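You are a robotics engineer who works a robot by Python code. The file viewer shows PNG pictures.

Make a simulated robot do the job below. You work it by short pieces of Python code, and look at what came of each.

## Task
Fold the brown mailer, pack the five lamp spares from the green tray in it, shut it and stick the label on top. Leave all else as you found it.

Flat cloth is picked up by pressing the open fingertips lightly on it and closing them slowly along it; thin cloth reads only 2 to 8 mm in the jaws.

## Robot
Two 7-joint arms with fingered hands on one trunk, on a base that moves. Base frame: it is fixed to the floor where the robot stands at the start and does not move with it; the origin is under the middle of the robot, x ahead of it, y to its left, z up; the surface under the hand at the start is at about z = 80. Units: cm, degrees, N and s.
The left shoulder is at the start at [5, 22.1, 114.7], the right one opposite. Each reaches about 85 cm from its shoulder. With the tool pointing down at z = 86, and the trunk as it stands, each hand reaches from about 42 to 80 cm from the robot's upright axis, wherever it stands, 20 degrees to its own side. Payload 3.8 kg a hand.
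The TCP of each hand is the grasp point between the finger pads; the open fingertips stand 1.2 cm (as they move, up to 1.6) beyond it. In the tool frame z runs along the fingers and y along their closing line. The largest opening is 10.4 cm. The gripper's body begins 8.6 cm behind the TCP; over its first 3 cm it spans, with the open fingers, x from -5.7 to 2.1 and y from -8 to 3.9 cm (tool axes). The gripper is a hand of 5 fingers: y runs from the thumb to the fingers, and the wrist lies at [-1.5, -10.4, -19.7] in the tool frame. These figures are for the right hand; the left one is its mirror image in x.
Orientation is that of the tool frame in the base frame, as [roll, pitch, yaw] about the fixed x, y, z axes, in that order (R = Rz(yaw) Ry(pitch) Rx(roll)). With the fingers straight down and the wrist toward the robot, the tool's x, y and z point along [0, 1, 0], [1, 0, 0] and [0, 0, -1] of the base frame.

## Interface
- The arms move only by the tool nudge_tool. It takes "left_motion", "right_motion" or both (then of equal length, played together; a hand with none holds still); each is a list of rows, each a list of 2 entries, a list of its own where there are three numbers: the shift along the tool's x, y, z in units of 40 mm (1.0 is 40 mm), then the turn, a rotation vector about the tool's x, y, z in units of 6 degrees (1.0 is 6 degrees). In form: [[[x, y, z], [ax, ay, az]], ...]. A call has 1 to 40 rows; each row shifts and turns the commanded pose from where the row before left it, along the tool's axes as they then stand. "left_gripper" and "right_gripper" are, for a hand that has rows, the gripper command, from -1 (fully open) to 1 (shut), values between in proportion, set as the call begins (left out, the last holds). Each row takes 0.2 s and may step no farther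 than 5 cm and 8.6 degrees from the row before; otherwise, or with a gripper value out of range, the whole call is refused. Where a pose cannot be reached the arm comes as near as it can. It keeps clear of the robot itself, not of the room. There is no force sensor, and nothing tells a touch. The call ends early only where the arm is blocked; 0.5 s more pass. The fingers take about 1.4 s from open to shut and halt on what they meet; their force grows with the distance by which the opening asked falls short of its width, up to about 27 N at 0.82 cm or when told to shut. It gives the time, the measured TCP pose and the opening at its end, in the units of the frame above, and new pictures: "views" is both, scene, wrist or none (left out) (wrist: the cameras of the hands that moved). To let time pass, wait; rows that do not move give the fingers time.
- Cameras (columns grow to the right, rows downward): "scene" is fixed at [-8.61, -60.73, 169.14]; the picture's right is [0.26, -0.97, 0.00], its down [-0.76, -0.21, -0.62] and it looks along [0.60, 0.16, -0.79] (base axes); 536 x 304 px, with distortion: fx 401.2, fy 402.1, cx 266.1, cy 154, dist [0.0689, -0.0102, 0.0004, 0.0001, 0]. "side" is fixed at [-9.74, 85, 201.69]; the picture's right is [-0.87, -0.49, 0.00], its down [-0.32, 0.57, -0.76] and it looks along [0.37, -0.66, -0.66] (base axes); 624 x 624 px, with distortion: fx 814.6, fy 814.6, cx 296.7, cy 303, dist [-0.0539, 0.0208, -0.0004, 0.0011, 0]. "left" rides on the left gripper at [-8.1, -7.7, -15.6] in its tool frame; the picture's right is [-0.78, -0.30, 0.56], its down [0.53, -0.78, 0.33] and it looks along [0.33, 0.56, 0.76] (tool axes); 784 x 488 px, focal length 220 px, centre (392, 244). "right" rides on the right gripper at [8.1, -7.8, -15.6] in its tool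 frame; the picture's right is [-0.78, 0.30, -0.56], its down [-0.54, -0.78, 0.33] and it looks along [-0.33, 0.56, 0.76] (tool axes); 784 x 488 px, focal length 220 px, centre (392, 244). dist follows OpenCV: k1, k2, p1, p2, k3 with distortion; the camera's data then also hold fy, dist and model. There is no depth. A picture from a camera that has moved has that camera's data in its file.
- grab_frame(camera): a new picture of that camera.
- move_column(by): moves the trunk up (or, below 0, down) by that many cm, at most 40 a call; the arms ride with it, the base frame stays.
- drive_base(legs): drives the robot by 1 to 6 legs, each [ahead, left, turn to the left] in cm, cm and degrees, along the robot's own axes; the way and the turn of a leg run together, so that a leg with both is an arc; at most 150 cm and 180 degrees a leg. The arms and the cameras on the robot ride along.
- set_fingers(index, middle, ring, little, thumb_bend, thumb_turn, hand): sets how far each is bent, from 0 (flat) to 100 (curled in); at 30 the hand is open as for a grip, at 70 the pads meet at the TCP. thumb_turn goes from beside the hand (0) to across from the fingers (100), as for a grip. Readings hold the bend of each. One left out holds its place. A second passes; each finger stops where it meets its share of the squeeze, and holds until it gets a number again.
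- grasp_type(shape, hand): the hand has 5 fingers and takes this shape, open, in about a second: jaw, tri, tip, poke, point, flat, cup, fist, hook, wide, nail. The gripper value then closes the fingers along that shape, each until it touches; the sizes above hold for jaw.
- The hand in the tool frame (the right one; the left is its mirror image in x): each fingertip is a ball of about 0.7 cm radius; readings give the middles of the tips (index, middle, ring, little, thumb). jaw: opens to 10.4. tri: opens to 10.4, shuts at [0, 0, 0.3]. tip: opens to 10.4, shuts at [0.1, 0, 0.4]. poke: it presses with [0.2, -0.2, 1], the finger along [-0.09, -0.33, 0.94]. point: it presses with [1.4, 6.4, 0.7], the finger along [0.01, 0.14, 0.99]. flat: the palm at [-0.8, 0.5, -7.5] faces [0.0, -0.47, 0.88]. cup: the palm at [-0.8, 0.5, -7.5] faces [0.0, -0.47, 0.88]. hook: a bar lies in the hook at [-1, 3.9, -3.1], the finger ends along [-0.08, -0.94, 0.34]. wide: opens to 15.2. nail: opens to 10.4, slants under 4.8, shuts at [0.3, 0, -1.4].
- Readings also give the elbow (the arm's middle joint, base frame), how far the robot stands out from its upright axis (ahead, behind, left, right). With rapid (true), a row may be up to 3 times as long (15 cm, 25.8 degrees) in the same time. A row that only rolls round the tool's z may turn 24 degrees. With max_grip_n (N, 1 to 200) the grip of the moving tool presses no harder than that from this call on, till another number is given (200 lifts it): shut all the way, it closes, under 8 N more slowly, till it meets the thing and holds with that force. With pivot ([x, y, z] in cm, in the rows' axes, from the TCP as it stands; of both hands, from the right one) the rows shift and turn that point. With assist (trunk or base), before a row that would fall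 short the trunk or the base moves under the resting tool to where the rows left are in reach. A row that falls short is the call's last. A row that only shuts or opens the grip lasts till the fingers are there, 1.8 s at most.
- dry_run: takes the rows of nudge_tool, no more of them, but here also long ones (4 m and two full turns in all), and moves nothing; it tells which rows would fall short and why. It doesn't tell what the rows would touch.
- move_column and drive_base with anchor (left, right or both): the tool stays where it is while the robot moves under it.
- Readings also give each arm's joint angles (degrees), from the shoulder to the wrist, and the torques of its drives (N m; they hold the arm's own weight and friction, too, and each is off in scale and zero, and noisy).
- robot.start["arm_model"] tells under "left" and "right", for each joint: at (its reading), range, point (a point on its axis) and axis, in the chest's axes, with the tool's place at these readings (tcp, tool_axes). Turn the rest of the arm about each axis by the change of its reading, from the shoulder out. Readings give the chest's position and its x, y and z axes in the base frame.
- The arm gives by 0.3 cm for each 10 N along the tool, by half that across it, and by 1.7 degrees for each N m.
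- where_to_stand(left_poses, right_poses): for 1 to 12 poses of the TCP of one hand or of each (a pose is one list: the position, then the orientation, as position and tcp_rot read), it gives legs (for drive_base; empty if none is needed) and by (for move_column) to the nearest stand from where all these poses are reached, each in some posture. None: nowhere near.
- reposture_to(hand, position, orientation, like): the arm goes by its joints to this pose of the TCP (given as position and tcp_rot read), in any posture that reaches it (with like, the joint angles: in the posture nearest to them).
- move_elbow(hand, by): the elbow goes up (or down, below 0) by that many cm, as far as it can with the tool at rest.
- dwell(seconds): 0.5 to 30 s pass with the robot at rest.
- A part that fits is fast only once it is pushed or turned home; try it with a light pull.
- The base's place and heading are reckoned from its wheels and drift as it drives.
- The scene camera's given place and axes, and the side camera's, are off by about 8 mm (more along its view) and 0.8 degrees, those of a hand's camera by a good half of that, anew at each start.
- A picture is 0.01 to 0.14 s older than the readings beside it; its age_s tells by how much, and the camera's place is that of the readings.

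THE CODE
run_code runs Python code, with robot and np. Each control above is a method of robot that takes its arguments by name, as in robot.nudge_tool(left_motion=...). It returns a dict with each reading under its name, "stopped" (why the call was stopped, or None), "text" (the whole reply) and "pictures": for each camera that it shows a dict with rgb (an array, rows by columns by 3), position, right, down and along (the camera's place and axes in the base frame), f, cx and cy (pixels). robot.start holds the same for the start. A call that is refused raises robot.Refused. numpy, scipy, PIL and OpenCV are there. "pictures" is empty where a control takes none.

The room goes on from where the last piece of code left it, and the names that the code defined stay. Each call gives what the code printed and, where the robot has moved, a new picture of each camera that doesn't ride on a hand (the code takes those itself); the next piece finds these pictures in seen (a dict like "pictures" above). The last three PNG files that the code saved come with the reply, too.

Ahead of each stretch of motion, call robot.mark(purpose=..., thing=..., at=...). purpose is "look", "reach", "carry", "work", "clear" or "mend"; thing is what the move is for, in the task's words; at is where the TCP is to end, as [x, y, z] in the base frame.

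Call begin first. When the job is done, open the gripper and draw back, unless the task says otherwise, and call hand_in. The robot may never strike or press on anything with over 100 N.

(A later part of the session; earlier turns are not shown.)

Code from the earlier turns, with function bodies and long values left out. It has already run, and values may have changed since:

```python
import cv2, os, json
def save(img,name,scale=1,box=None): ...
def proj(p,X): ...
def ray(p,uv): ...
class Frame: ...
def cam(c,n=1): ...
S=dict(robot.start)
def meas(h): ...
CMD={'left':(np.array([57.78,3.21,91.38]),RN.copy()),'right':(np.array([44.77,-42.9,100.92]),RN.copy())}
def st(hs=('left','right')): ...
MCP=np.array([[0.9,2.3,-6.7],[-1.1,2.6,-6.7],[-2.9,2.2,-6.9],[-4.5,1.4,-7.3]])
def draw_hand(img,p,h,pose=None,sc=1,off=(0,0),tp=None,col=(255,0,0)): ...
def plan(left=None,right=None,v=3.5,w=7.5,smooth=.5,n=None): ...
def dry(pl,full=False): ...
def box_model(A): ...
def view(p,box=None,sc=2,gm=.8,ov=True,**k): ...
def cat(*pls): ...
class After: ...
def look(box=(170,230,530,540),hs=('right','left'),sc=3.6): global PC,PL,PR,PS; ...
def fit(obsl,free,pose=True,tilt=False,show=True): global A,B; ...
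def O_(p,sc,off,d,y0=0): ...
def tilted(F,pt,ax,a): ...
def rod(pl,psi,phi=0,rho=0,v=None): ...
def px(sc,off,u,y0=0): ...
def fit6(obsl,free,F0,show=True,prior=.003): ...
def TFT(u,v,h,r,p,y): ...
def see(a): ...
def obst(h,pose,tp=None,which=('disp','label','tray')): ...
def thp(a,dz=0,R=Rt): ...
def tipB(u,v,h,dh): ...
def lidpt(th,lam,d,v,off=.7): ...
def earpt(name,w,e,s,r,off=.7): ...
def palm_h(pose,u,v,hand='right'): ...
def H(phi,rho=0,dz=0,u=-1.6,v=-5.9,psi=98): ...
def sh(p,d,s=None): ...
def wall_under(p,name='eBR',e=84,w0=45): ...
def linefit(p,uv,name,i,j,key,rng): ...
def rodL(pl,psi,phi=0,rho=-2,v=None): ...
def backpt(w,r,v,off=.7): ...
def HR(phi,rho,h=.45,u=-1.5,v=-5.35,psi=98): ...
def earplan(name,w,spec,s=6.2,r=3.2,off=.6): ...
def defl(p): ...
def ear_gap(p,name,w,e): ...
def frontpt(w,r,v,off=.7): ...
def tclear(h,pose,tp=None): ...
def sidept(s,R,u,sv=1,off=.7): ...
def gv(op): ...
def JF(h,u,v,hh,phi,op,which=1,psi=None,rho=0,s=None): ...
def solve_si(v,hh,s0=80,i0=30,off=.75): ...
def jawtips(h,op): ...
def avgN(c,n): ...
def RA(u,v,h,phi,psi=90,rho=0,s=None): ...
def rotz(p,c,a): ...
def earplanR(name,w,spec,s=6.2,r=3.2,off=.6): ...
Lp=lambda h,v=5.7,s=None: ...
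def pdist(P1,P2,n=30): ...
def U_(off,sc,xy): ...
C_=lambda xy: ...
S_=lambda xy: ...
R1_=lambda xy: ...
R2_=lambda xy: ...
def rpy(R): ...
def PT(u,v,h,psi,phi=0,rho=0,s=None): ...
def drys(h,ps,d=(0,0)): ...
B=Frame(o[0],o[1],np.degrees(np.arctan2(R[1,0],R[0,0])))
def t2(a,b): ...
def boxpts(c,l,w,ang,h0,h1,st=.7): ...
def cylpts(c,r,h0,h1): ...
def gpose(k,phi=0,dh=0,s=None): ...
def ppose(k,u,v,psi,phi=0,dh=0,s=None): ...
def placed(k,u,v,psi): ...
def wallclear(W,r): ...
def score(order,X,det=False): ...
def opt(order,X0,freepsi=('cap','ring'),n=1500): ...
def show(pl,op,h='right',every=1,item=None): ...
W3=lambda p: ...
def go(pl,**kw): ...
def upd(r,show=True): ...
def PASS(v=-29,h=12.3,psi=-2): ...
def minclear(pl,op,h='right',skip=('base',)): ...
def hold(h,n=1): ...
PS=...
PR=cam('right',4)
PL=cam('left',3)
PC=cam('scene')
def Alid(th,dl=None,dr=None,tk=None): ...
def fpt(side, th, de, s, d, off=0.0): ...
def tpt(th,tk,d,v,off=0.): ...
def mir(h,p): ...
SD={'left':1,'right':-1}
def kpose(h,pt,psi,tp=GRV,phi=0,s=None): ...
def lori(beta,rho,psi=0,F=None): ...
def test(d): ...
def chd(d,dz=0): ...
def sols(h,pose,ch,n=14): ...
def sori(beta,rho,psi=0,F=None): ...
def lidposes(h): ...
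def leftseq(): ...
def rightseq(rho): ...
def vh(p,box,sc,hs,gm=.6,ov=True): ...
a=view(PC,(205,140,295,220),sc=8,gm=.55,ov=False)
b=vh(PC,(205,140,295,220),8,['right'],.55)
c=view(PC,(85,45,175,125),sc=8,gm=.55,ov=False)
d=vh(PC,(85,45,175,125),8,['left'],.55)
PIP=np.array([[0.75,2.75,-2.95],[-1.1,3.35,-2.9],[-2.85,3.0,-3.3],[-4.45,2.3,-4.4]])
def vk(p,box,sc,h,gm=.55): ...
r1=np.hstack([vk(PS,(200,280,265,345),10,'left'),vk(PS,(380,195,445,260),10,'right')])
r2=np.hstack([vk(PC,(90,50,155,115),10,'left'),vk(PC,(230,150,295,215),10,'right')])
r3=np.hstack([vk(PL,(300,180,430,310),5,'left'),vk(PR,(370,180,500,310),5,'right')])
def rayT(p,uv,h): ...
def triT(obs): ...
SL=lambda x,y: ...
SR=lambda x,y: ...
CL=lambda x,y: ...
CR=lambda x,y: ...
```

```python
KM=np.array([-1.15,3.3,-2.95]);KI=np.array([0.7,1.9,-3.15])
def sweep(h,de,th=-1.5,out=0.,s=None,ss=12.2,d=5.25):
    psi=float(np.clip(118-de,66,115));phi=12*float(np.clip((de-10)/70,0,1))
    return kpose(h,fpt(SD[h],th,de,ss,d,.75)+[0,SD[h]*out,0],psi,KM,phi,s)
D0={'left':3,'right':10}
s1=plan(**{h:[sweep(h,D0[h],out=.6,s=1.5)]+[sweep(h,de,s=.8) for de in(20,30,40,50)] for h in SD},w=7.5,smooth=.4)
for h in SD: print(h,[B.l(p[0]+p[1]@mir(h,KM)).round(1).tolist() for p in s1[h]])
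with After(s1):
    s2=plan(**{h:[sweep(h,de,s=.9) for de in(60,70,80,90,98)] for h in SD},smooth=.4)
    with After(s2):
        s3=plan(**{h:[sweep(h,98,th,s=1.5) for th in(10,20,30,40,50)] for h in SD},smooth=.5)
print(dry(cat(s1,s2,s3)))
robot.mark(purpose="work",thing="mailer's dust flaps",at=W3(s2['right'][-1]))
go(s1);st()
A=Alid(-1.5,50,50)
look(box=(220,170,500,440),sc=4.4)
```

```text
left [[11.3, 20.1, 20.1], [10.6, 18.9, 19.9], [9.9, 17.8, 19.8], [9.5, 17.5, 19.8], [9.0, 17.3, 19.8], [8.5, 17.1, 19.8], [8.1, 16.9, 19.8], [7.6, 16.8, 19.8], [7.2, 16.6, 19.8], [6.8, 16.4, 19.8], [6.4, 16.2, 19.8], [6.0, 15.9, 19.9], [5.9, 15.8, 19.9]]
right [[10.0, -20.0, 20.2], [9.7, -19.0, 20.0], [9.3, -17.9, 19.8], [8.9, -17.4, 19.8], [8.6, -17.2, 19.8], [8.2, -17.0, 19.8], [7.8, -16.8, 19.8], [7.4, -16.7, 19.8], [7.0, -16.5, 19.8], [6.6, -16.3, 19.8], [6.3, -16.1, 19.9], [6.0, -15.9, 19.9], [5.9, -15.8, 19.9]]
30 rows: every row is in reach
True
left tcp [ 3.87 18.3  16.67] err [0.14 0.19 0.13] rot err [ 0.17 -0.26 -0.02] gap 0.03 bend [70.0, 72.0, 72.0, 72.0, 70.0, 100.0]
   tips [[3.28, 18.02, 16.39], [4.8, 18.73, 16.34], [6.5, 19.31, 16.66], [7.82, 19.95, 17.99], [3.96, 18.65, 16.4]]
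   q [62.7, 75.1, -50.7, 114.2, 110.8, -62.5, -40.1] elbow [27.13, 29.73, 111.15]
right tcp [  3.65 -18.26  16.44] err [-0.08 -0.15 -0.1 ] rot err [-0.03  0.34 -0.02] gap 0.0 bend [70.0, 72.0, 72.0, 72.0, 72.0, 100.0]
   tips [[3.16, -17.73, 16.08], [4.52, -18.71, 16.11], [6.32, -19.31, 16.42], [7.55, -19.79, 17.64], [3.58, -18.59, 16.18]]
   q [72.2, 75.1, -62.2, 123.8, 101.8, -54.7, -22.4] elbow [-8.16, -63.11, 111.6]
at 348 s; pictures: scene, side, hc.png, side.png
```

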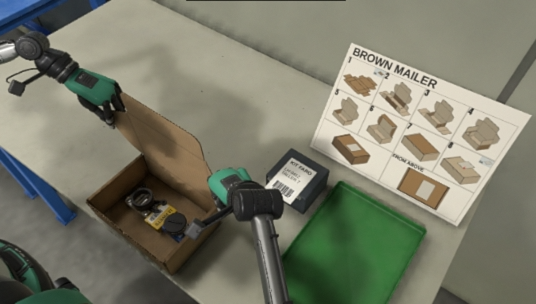

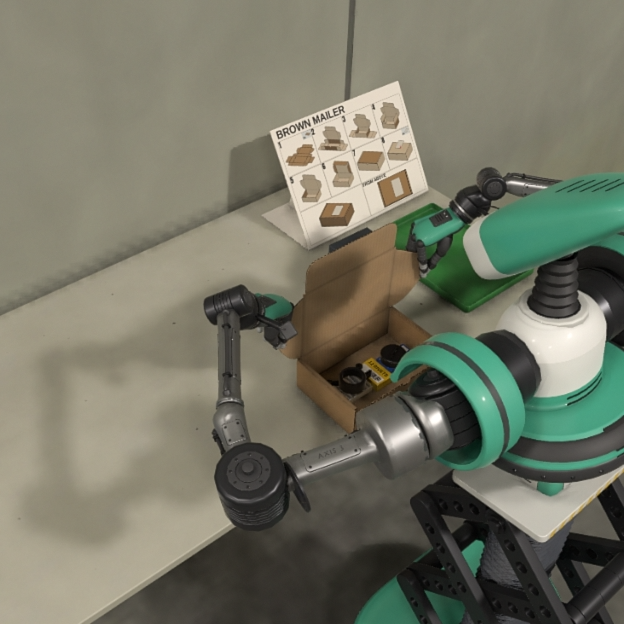

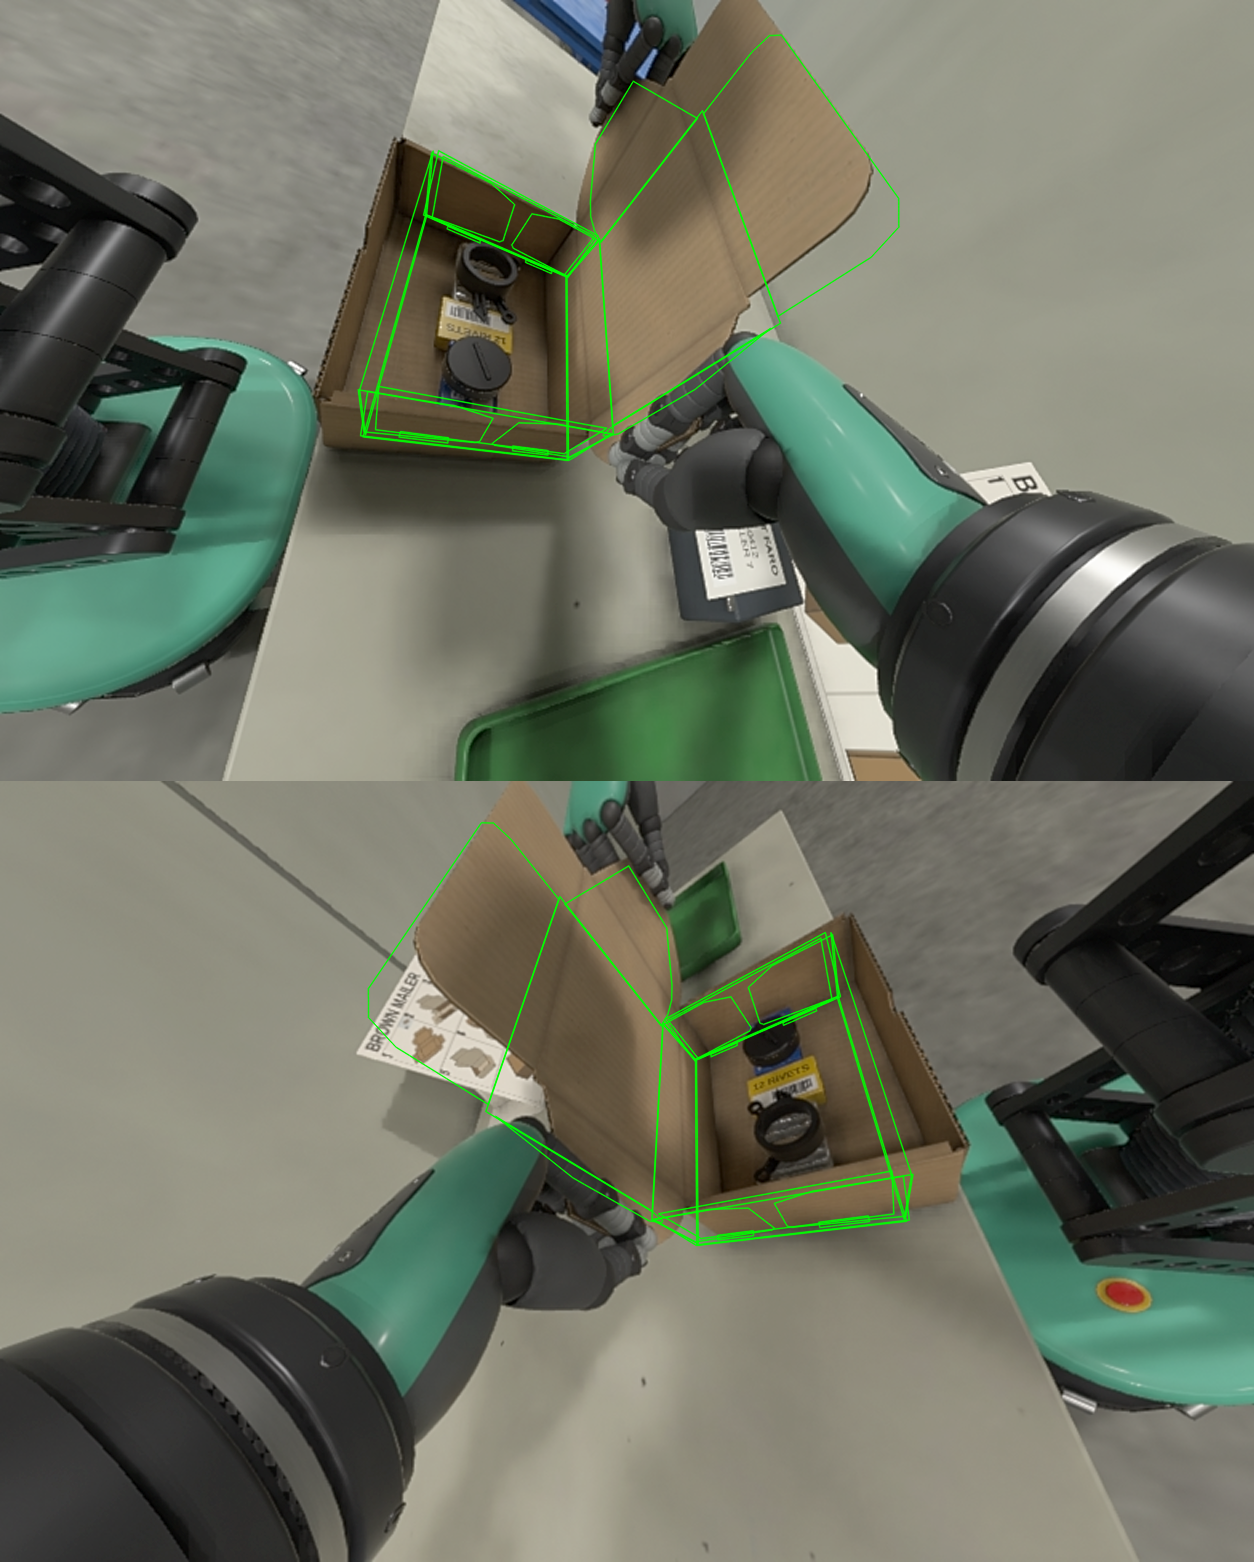

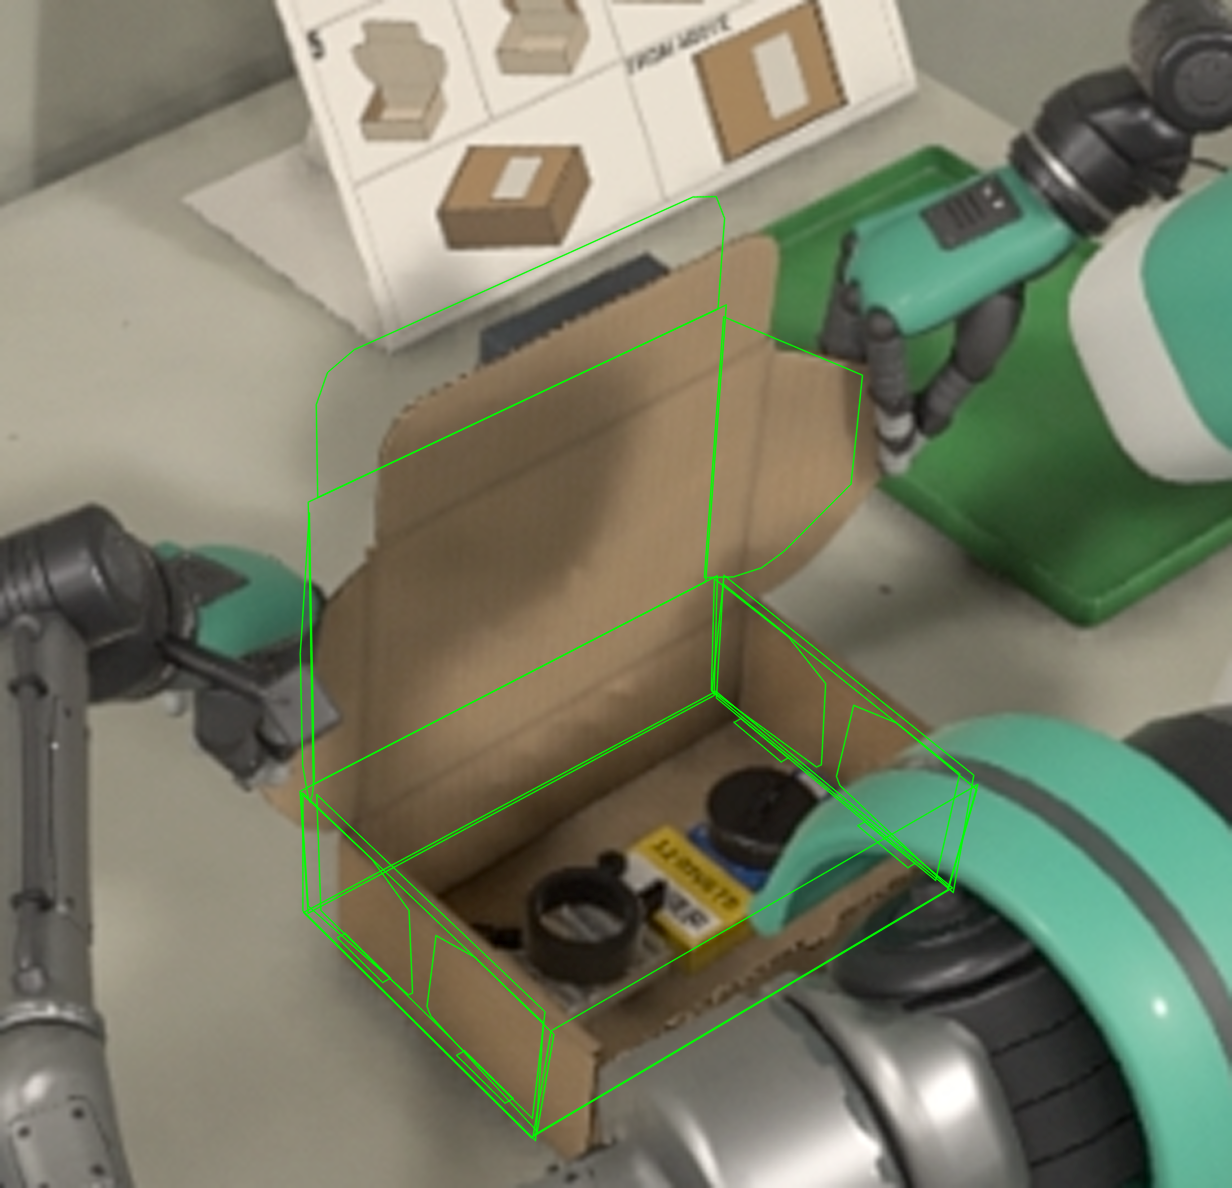

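```python
save(np.vstack([view(PR,(180,0,580,320),sc=3.2,gm=.7,ov=False),]),'r.png')
save(np.vstack([view(PL,(220,0,620,320),sc=3.2,gm=.7,ov=False),]),'l.png')
save(view(PC,(60,60,280,290),sc=5.5,gm=.7,ov=False),'c.png')
print(S['left_joint torques'],S['right_joint torques'])
```

```text
[7.22, 3.47, 8.19, 2.99, 1.16, 1.3, 0.15] [9.86, 2.25, 7.32, 1.47, 0.91, 0.62, 0.04]
at 348 s; pictures: r.png, l.png, c.png
```

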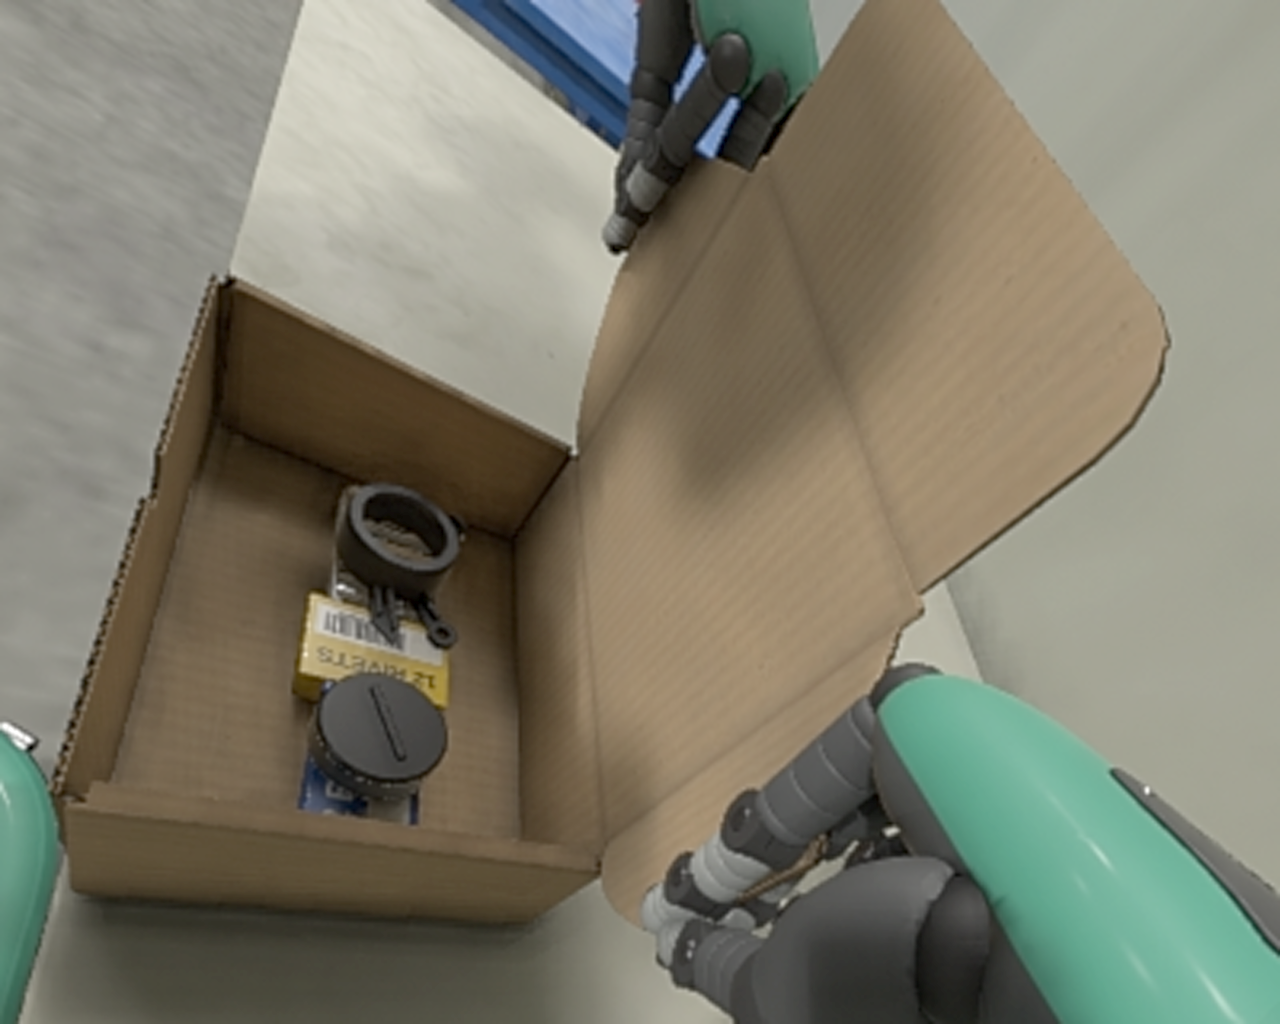

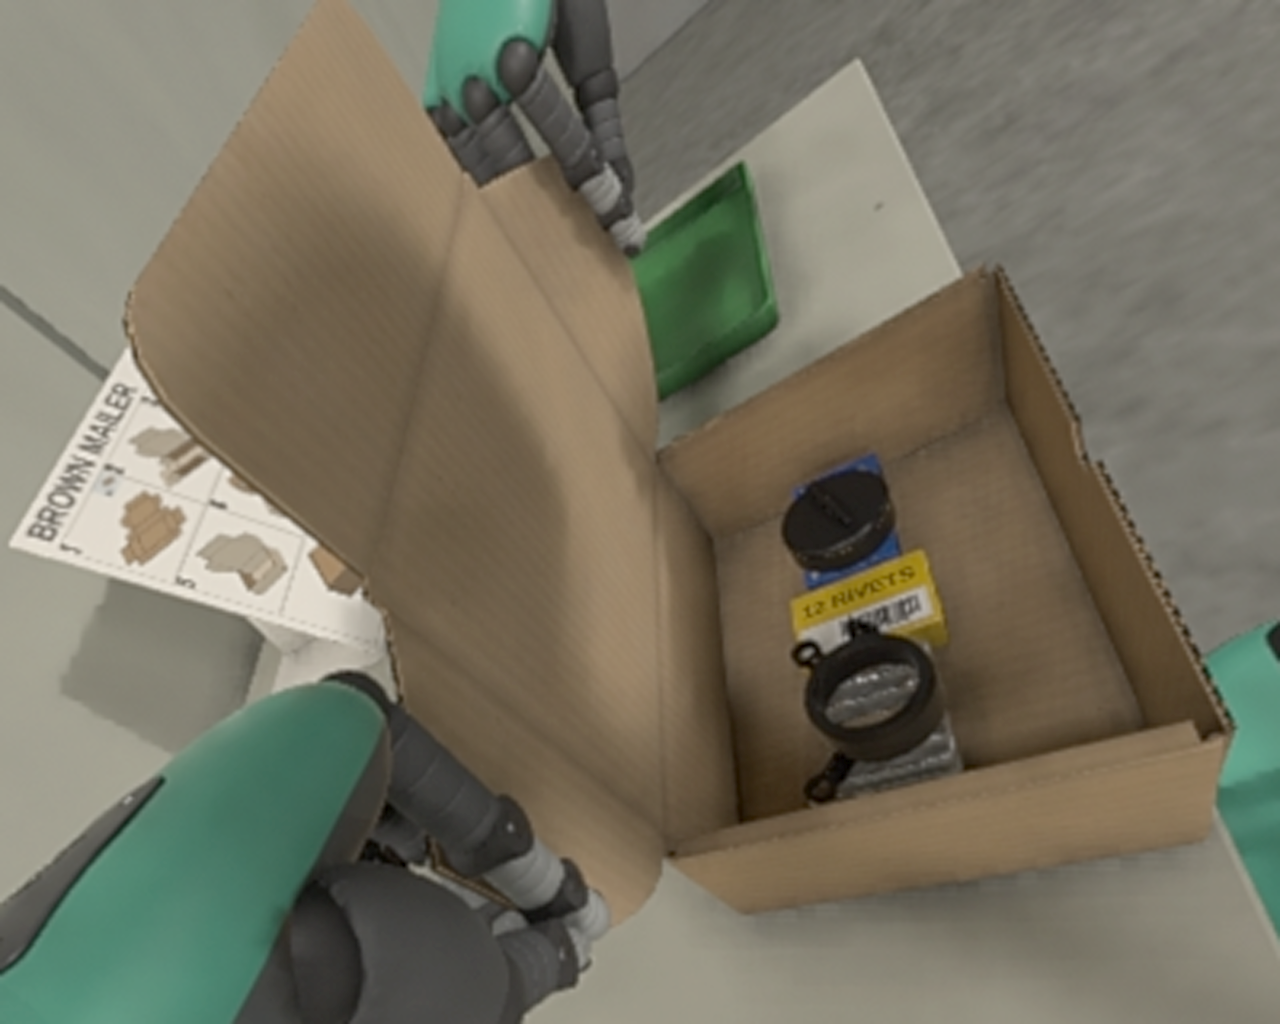

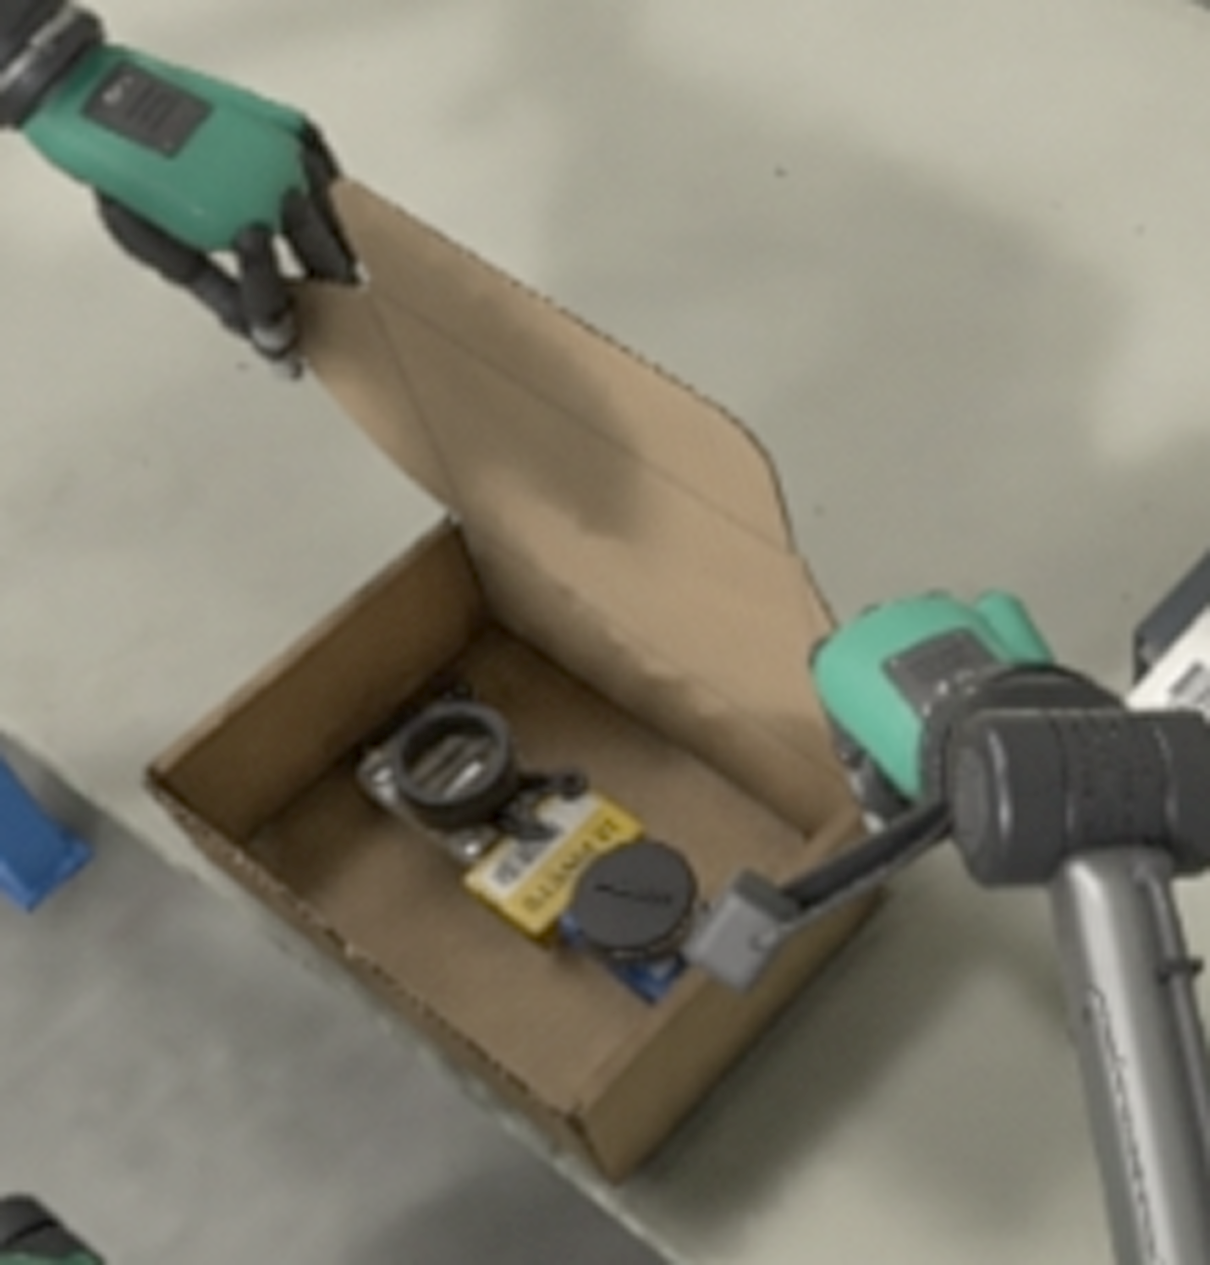

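```python
Bprev=B;Aprev=dict(A)
obs=O_(PR,3.2,(180,0),[(('front',2),(218,278)),(('front',3),(52,800)),(('sR',0),(72,890)),(('sR',1),(530,923)),(('sR',2),(600,870)),(('lid',2),(768,155)),(('lid',3),(924,608)),(('dL',5),(692,152))])+O_(PL,3.2,(220,0),[(('front',3),(998,266)),(('front',2),(1236,728)),(('sL',0),(1207,843)),(('sL',1),(746,912)),(('sL',2),(664,860)),(('lid',3),(466,172)),(('lid',2),(368,598)),(('dR',5),(552,156))])+O_(PC,5.5,(60,60),[(('front',2),(143,775)),(('sR',0),(617,1185)),(('lid',2),(362,287)),(('lid',3),(800,556))])+O_(PS,4.4,(220,170),[(('sL',0),(585,1157)),(('sL',1),(340,942)),(('sL',3),(597,1050)),(('lid',2),(367,550)),(('lid',3),(778,338)),(('dR',5),(872,365)),(('dR',4),(878,478)),(('dL',4),(258,790))])
fit(obs,['front','back','lid','dR','dL'])
print('shift',Bprev.l(B.o))
save(np.vstack([view(PR,(180,0,580,320),sc=3.2,gm=.7),view(PL,(220,0,620,320),sc=3.2,gm=.7)]),'r.png')
st()
for h in SD:
    p,R=meas(h);print(h,B.l(p+R@mir(h,KM)).round(2),B.l(p+R@mir(h,KI)).round(2),box_model(A)['dL' if h=='left' else 'dR'].round(2).tolist())
```

```text
box in T [ -9.99 -10.72   0.  ] yaw -0.51 {'front': 85.0, 'back': 91.3, 'lid': -1.0, 'dR': 15.5, 'dL': 2.4, 'eFL': 90.0, 'eFR': 90.0, 'eBR': 90.0, 'eBL': 90.0, 'sL': 90.0, 'iL': 180.0, 'sR': 90.0, 'iR': 180.0} resid [1.6 1.2 0.6 0.9 3.3 2.8 2.8 1.  0.2 1.4 1.2 2.1 0.6 1.4 1.1 1.  1.  0.6 1.4 2.1 3.6 0.9 1.6 1.2 0.5 6.  4.3 2.6]
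shift [-2.32 -0.61  0.  ]
left tcp [ 6.96 18.64 16.67] err [0.15 0.18 0.13] rot err [ 0.15 -0.26 -0.02] gap 0.03 bend [70.0, 72.0, 72.0, 72.0, 70.0, 100.0]
   tips [[6.36, 18.39, 16.39], [7.9, 19.04, 16.34], [9.63, 19.55, 16.66], [10.98, 20.13, 17.99], [7.06, 18.99, 16.4]]
   q [62.7, 75.1, -50.7, 114.2, 110.8, -62.5, -40.1] elbow [27.13, 29.73, 111.15]
right tcp [  5.25 -17.88  16.44] err [-0.09 -0.15 -0.1 ] rot err [-0.02  0.34 -0.02] gap 0.0 bend [70.0, 72.0, 72.0, 72.0, 72.0, 100.0]
   tips [[4.78, -17.33, 16.08], [6.1, -18.36, 16.11], [7.88, -19.03, 16.42], [9.08, -19.56, 17.64], [5.17, -18.2, 16.18]]
   q [72.2, 75.1, -62.2, 123.8, 101.8, -54.7, -22.4] elbow [-8.16, -63.11, 111.6]
left [ 9.01 16.26 20.  ] [ 6.79 16.97 20.02] [[8.15, 11.8, 7.88], [8.09, 13.19, 8.18], [8.03, 14.49, 8.98], [7.98, 15.49, 10.18], [7.84, 18.32, 14.78], [7.81, 18.32, 21.13], [8.07, 11.8, 23.38]]
right [  7.52 -15.69  19.75] [  5.25 -16.21  19.79] [[8.15, -11.77, 7.88], [7.78, -13.12, 8.18], [7.42, -14.38, 8.97], [7.15, -15.34, 10.17], [6.37, -18.07, 14.77], [6.34, -18.07, 21.12], [8.07, -11.77, 23.38]]
at 348 s; pictures: none, as the robot has not moved
```

```python
PRz=cam('right',10);PLz=cam('left',10);PSz=cam('side',6);PCz=cam('scene',6)
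r1=np.hstack([view(PRz,(345,245,395,295),sc=13,gm=.6,ov=False),view(PLz,(400,243,450,293),sc=13,gm=.6,ov=False)])
r2=np.hstack([view(PRz,(335,118,385,168),sc=13,gm=.6,ov=False),view(PLz,(400,118,450,168),sc=13,gm=.6,ov=False)])
r3=np.hstack([view(PSz,(275,335,325,385),sc=13,gm=.6,ov=False),view(PSz,(365,280,415,330),sc=13,gm=.6,ov=False)])
save(np.vstack([r1,r2,r3]),'z.png')
r1=np.hstack([view(PRz,(370,195,480,305),sc=6,gm=.5,ov=False),view(PLz,(305,195,415,305),sc=6,gm=.5,ov=False)])
r2=np.hstack([view(PRz,(355,0,443,88),sc=7.5,gm=.5,ov=False),view(PLz,(345,0,433,88),sc=7.5,gm=.5,ov=False)])
save(np.vstack([r1,r2]),'z2.png')
```

```text
at 348 s; pictures: z.png, z2.png
```

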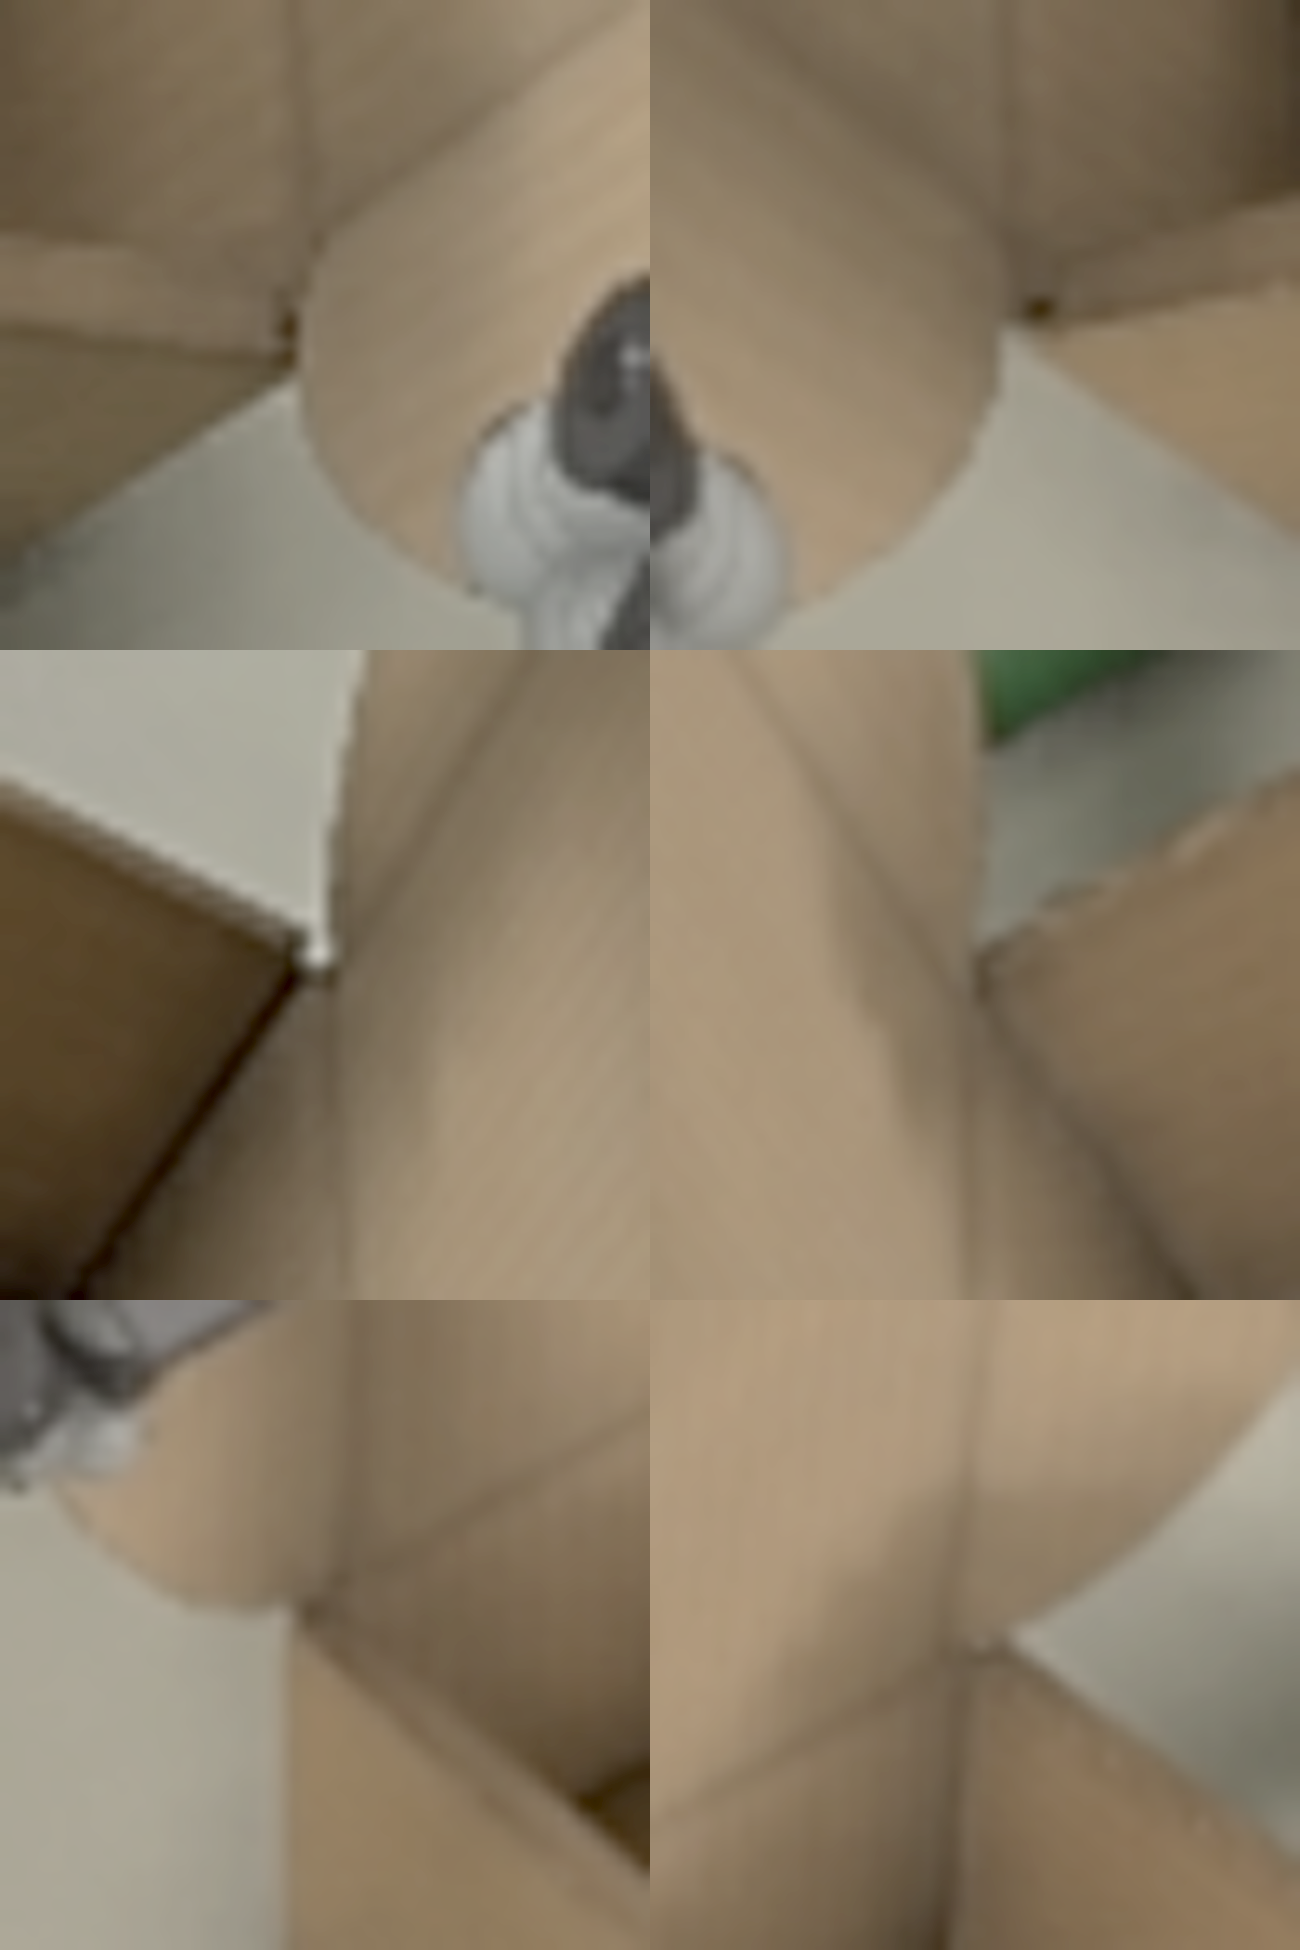

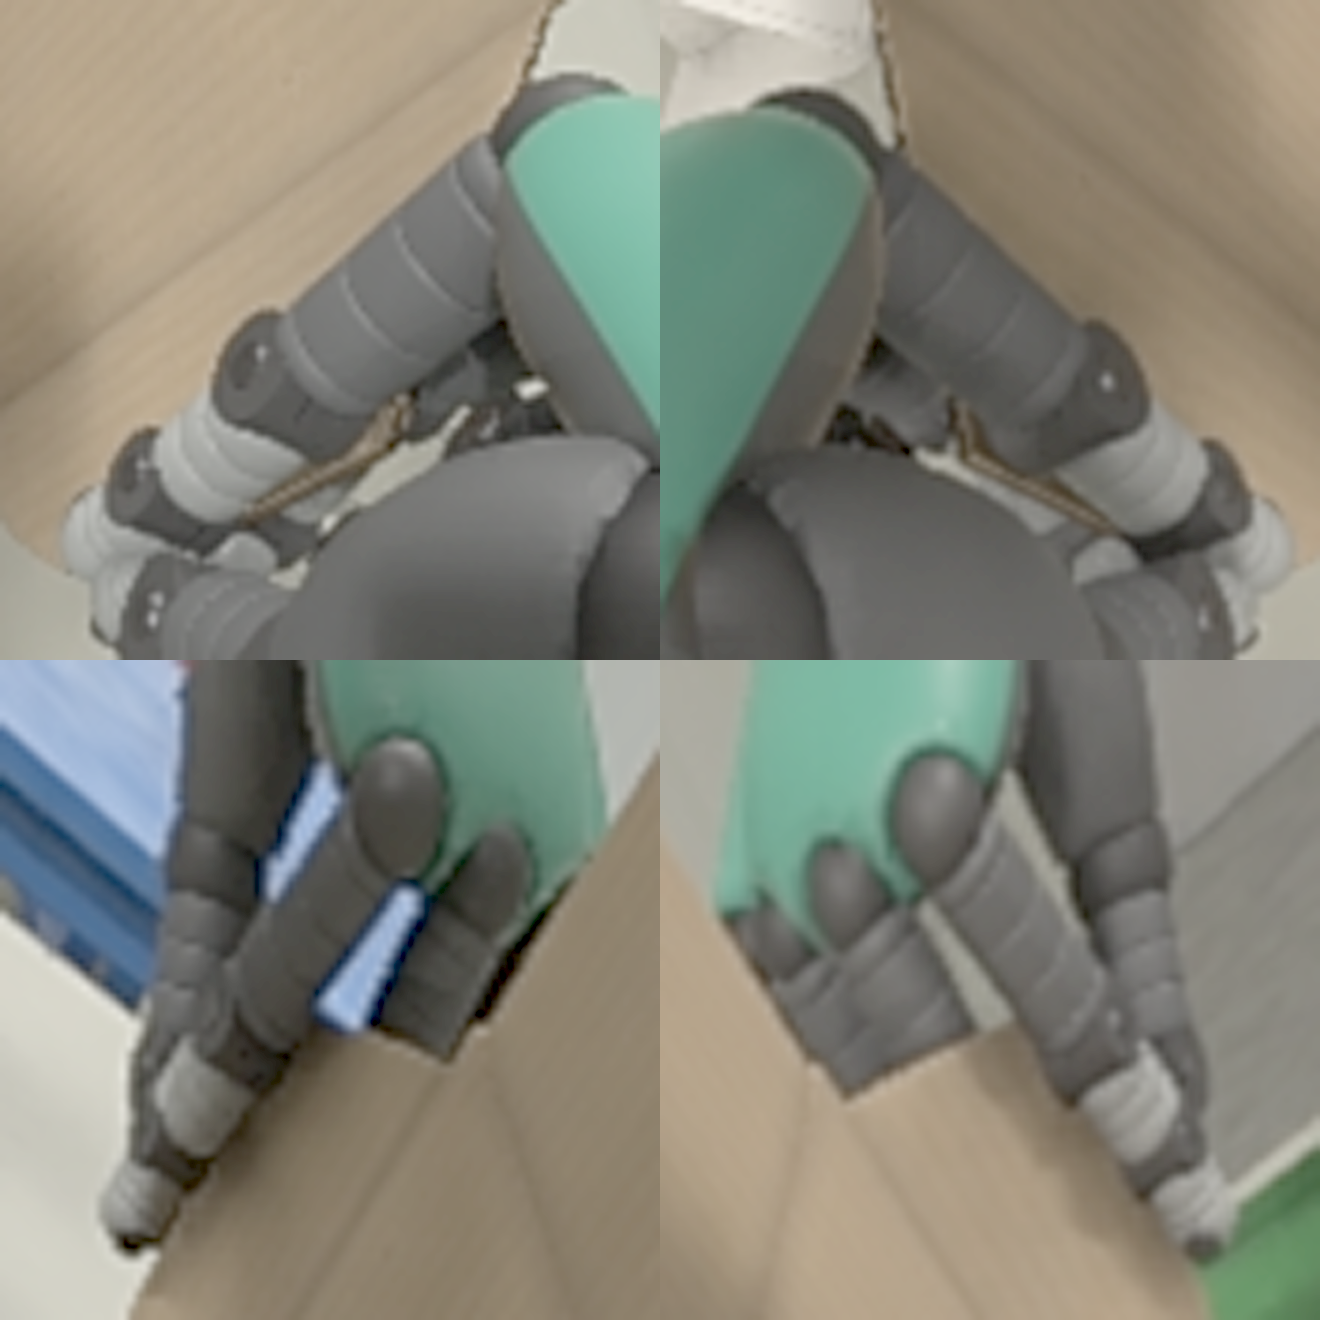

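```python
SLOT=np.array([-0.25,1.5,-1.5])
def slotpose(h,du,dout,psi,phi,s=None):
    p,R=CMD[h];c=B.l(p+R@mir(h,SLOT));return kpose(h,c+[du,SD[h]*dout,0],psi,SLOT,phi,s)
m1=plan(left=[slotpose('left',5.5,0.2,84,7,1.4),slotpose('left',5.5,4.2,88,14,1.4)],right=[slotpose('right',5.5,0.2,75,7,1.4),slotpose('right',4.6,4.2,80,14,1.4)],smooth=.4)
robot.mark(purpose="mend",thing="brown mailer",at=W3(m1['right'][-1]))
go(m1)
Bprev=B;o=B.w([5.2,0,0]);B=Frame(o[0],o[1],B.yaw);A=Alid(-3,2,13);A['back']=84.5;A['lid']=2.5
st();look(box=(200,150,480,420),sc=4.4)
save(view(PC,(80,40,300,270),sc=5.5,gm=.7),'c.png')
```

```text
left tcp [ 7.43 22.56 16.53] err [-0.07 -0.03  0.14] rot err [-0.   -0.    0.15] gap 0.03 bend [71.0, 71.0, 71.0, 71.0, 70.0, 100.0]
   tips [[6.79, 22.57, 16.23], [8.52, 22.19, 16.19], [10.25, 22.24, 16.59], [11.69, 22.6, 17.89], [7.85, 22.56, 16.45]]
   q [65.3, 59.5, -47.2, 83.8, 120.3, -83.7, -69.6] elbow [31.49, 24.08, 107.67]
right tcp [  5.16 -21.96  16.48] err [ 0.09 -0.09  0.09] rot err [-0.05  0.31  0.05] gap 0.0 bend [71.0, 72.0, 71.0, 71.0, 73.0, 100.0]
   tips [[4.7, -21.78, 16.22], [6.28, -21.87, 16.24], [7.94, -22.09, 16.62], [9.34, -22.4, 17.78], [5.33, -21.86, 16.5]]
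   q [67.2, 68.6, -56.2, 102.2, 121.2, -65.0, -56.4] elbow [-5.95, -62.73, 109.49]
at 352 s; pictures: scene, side, hc.png, side.png, c.png
```

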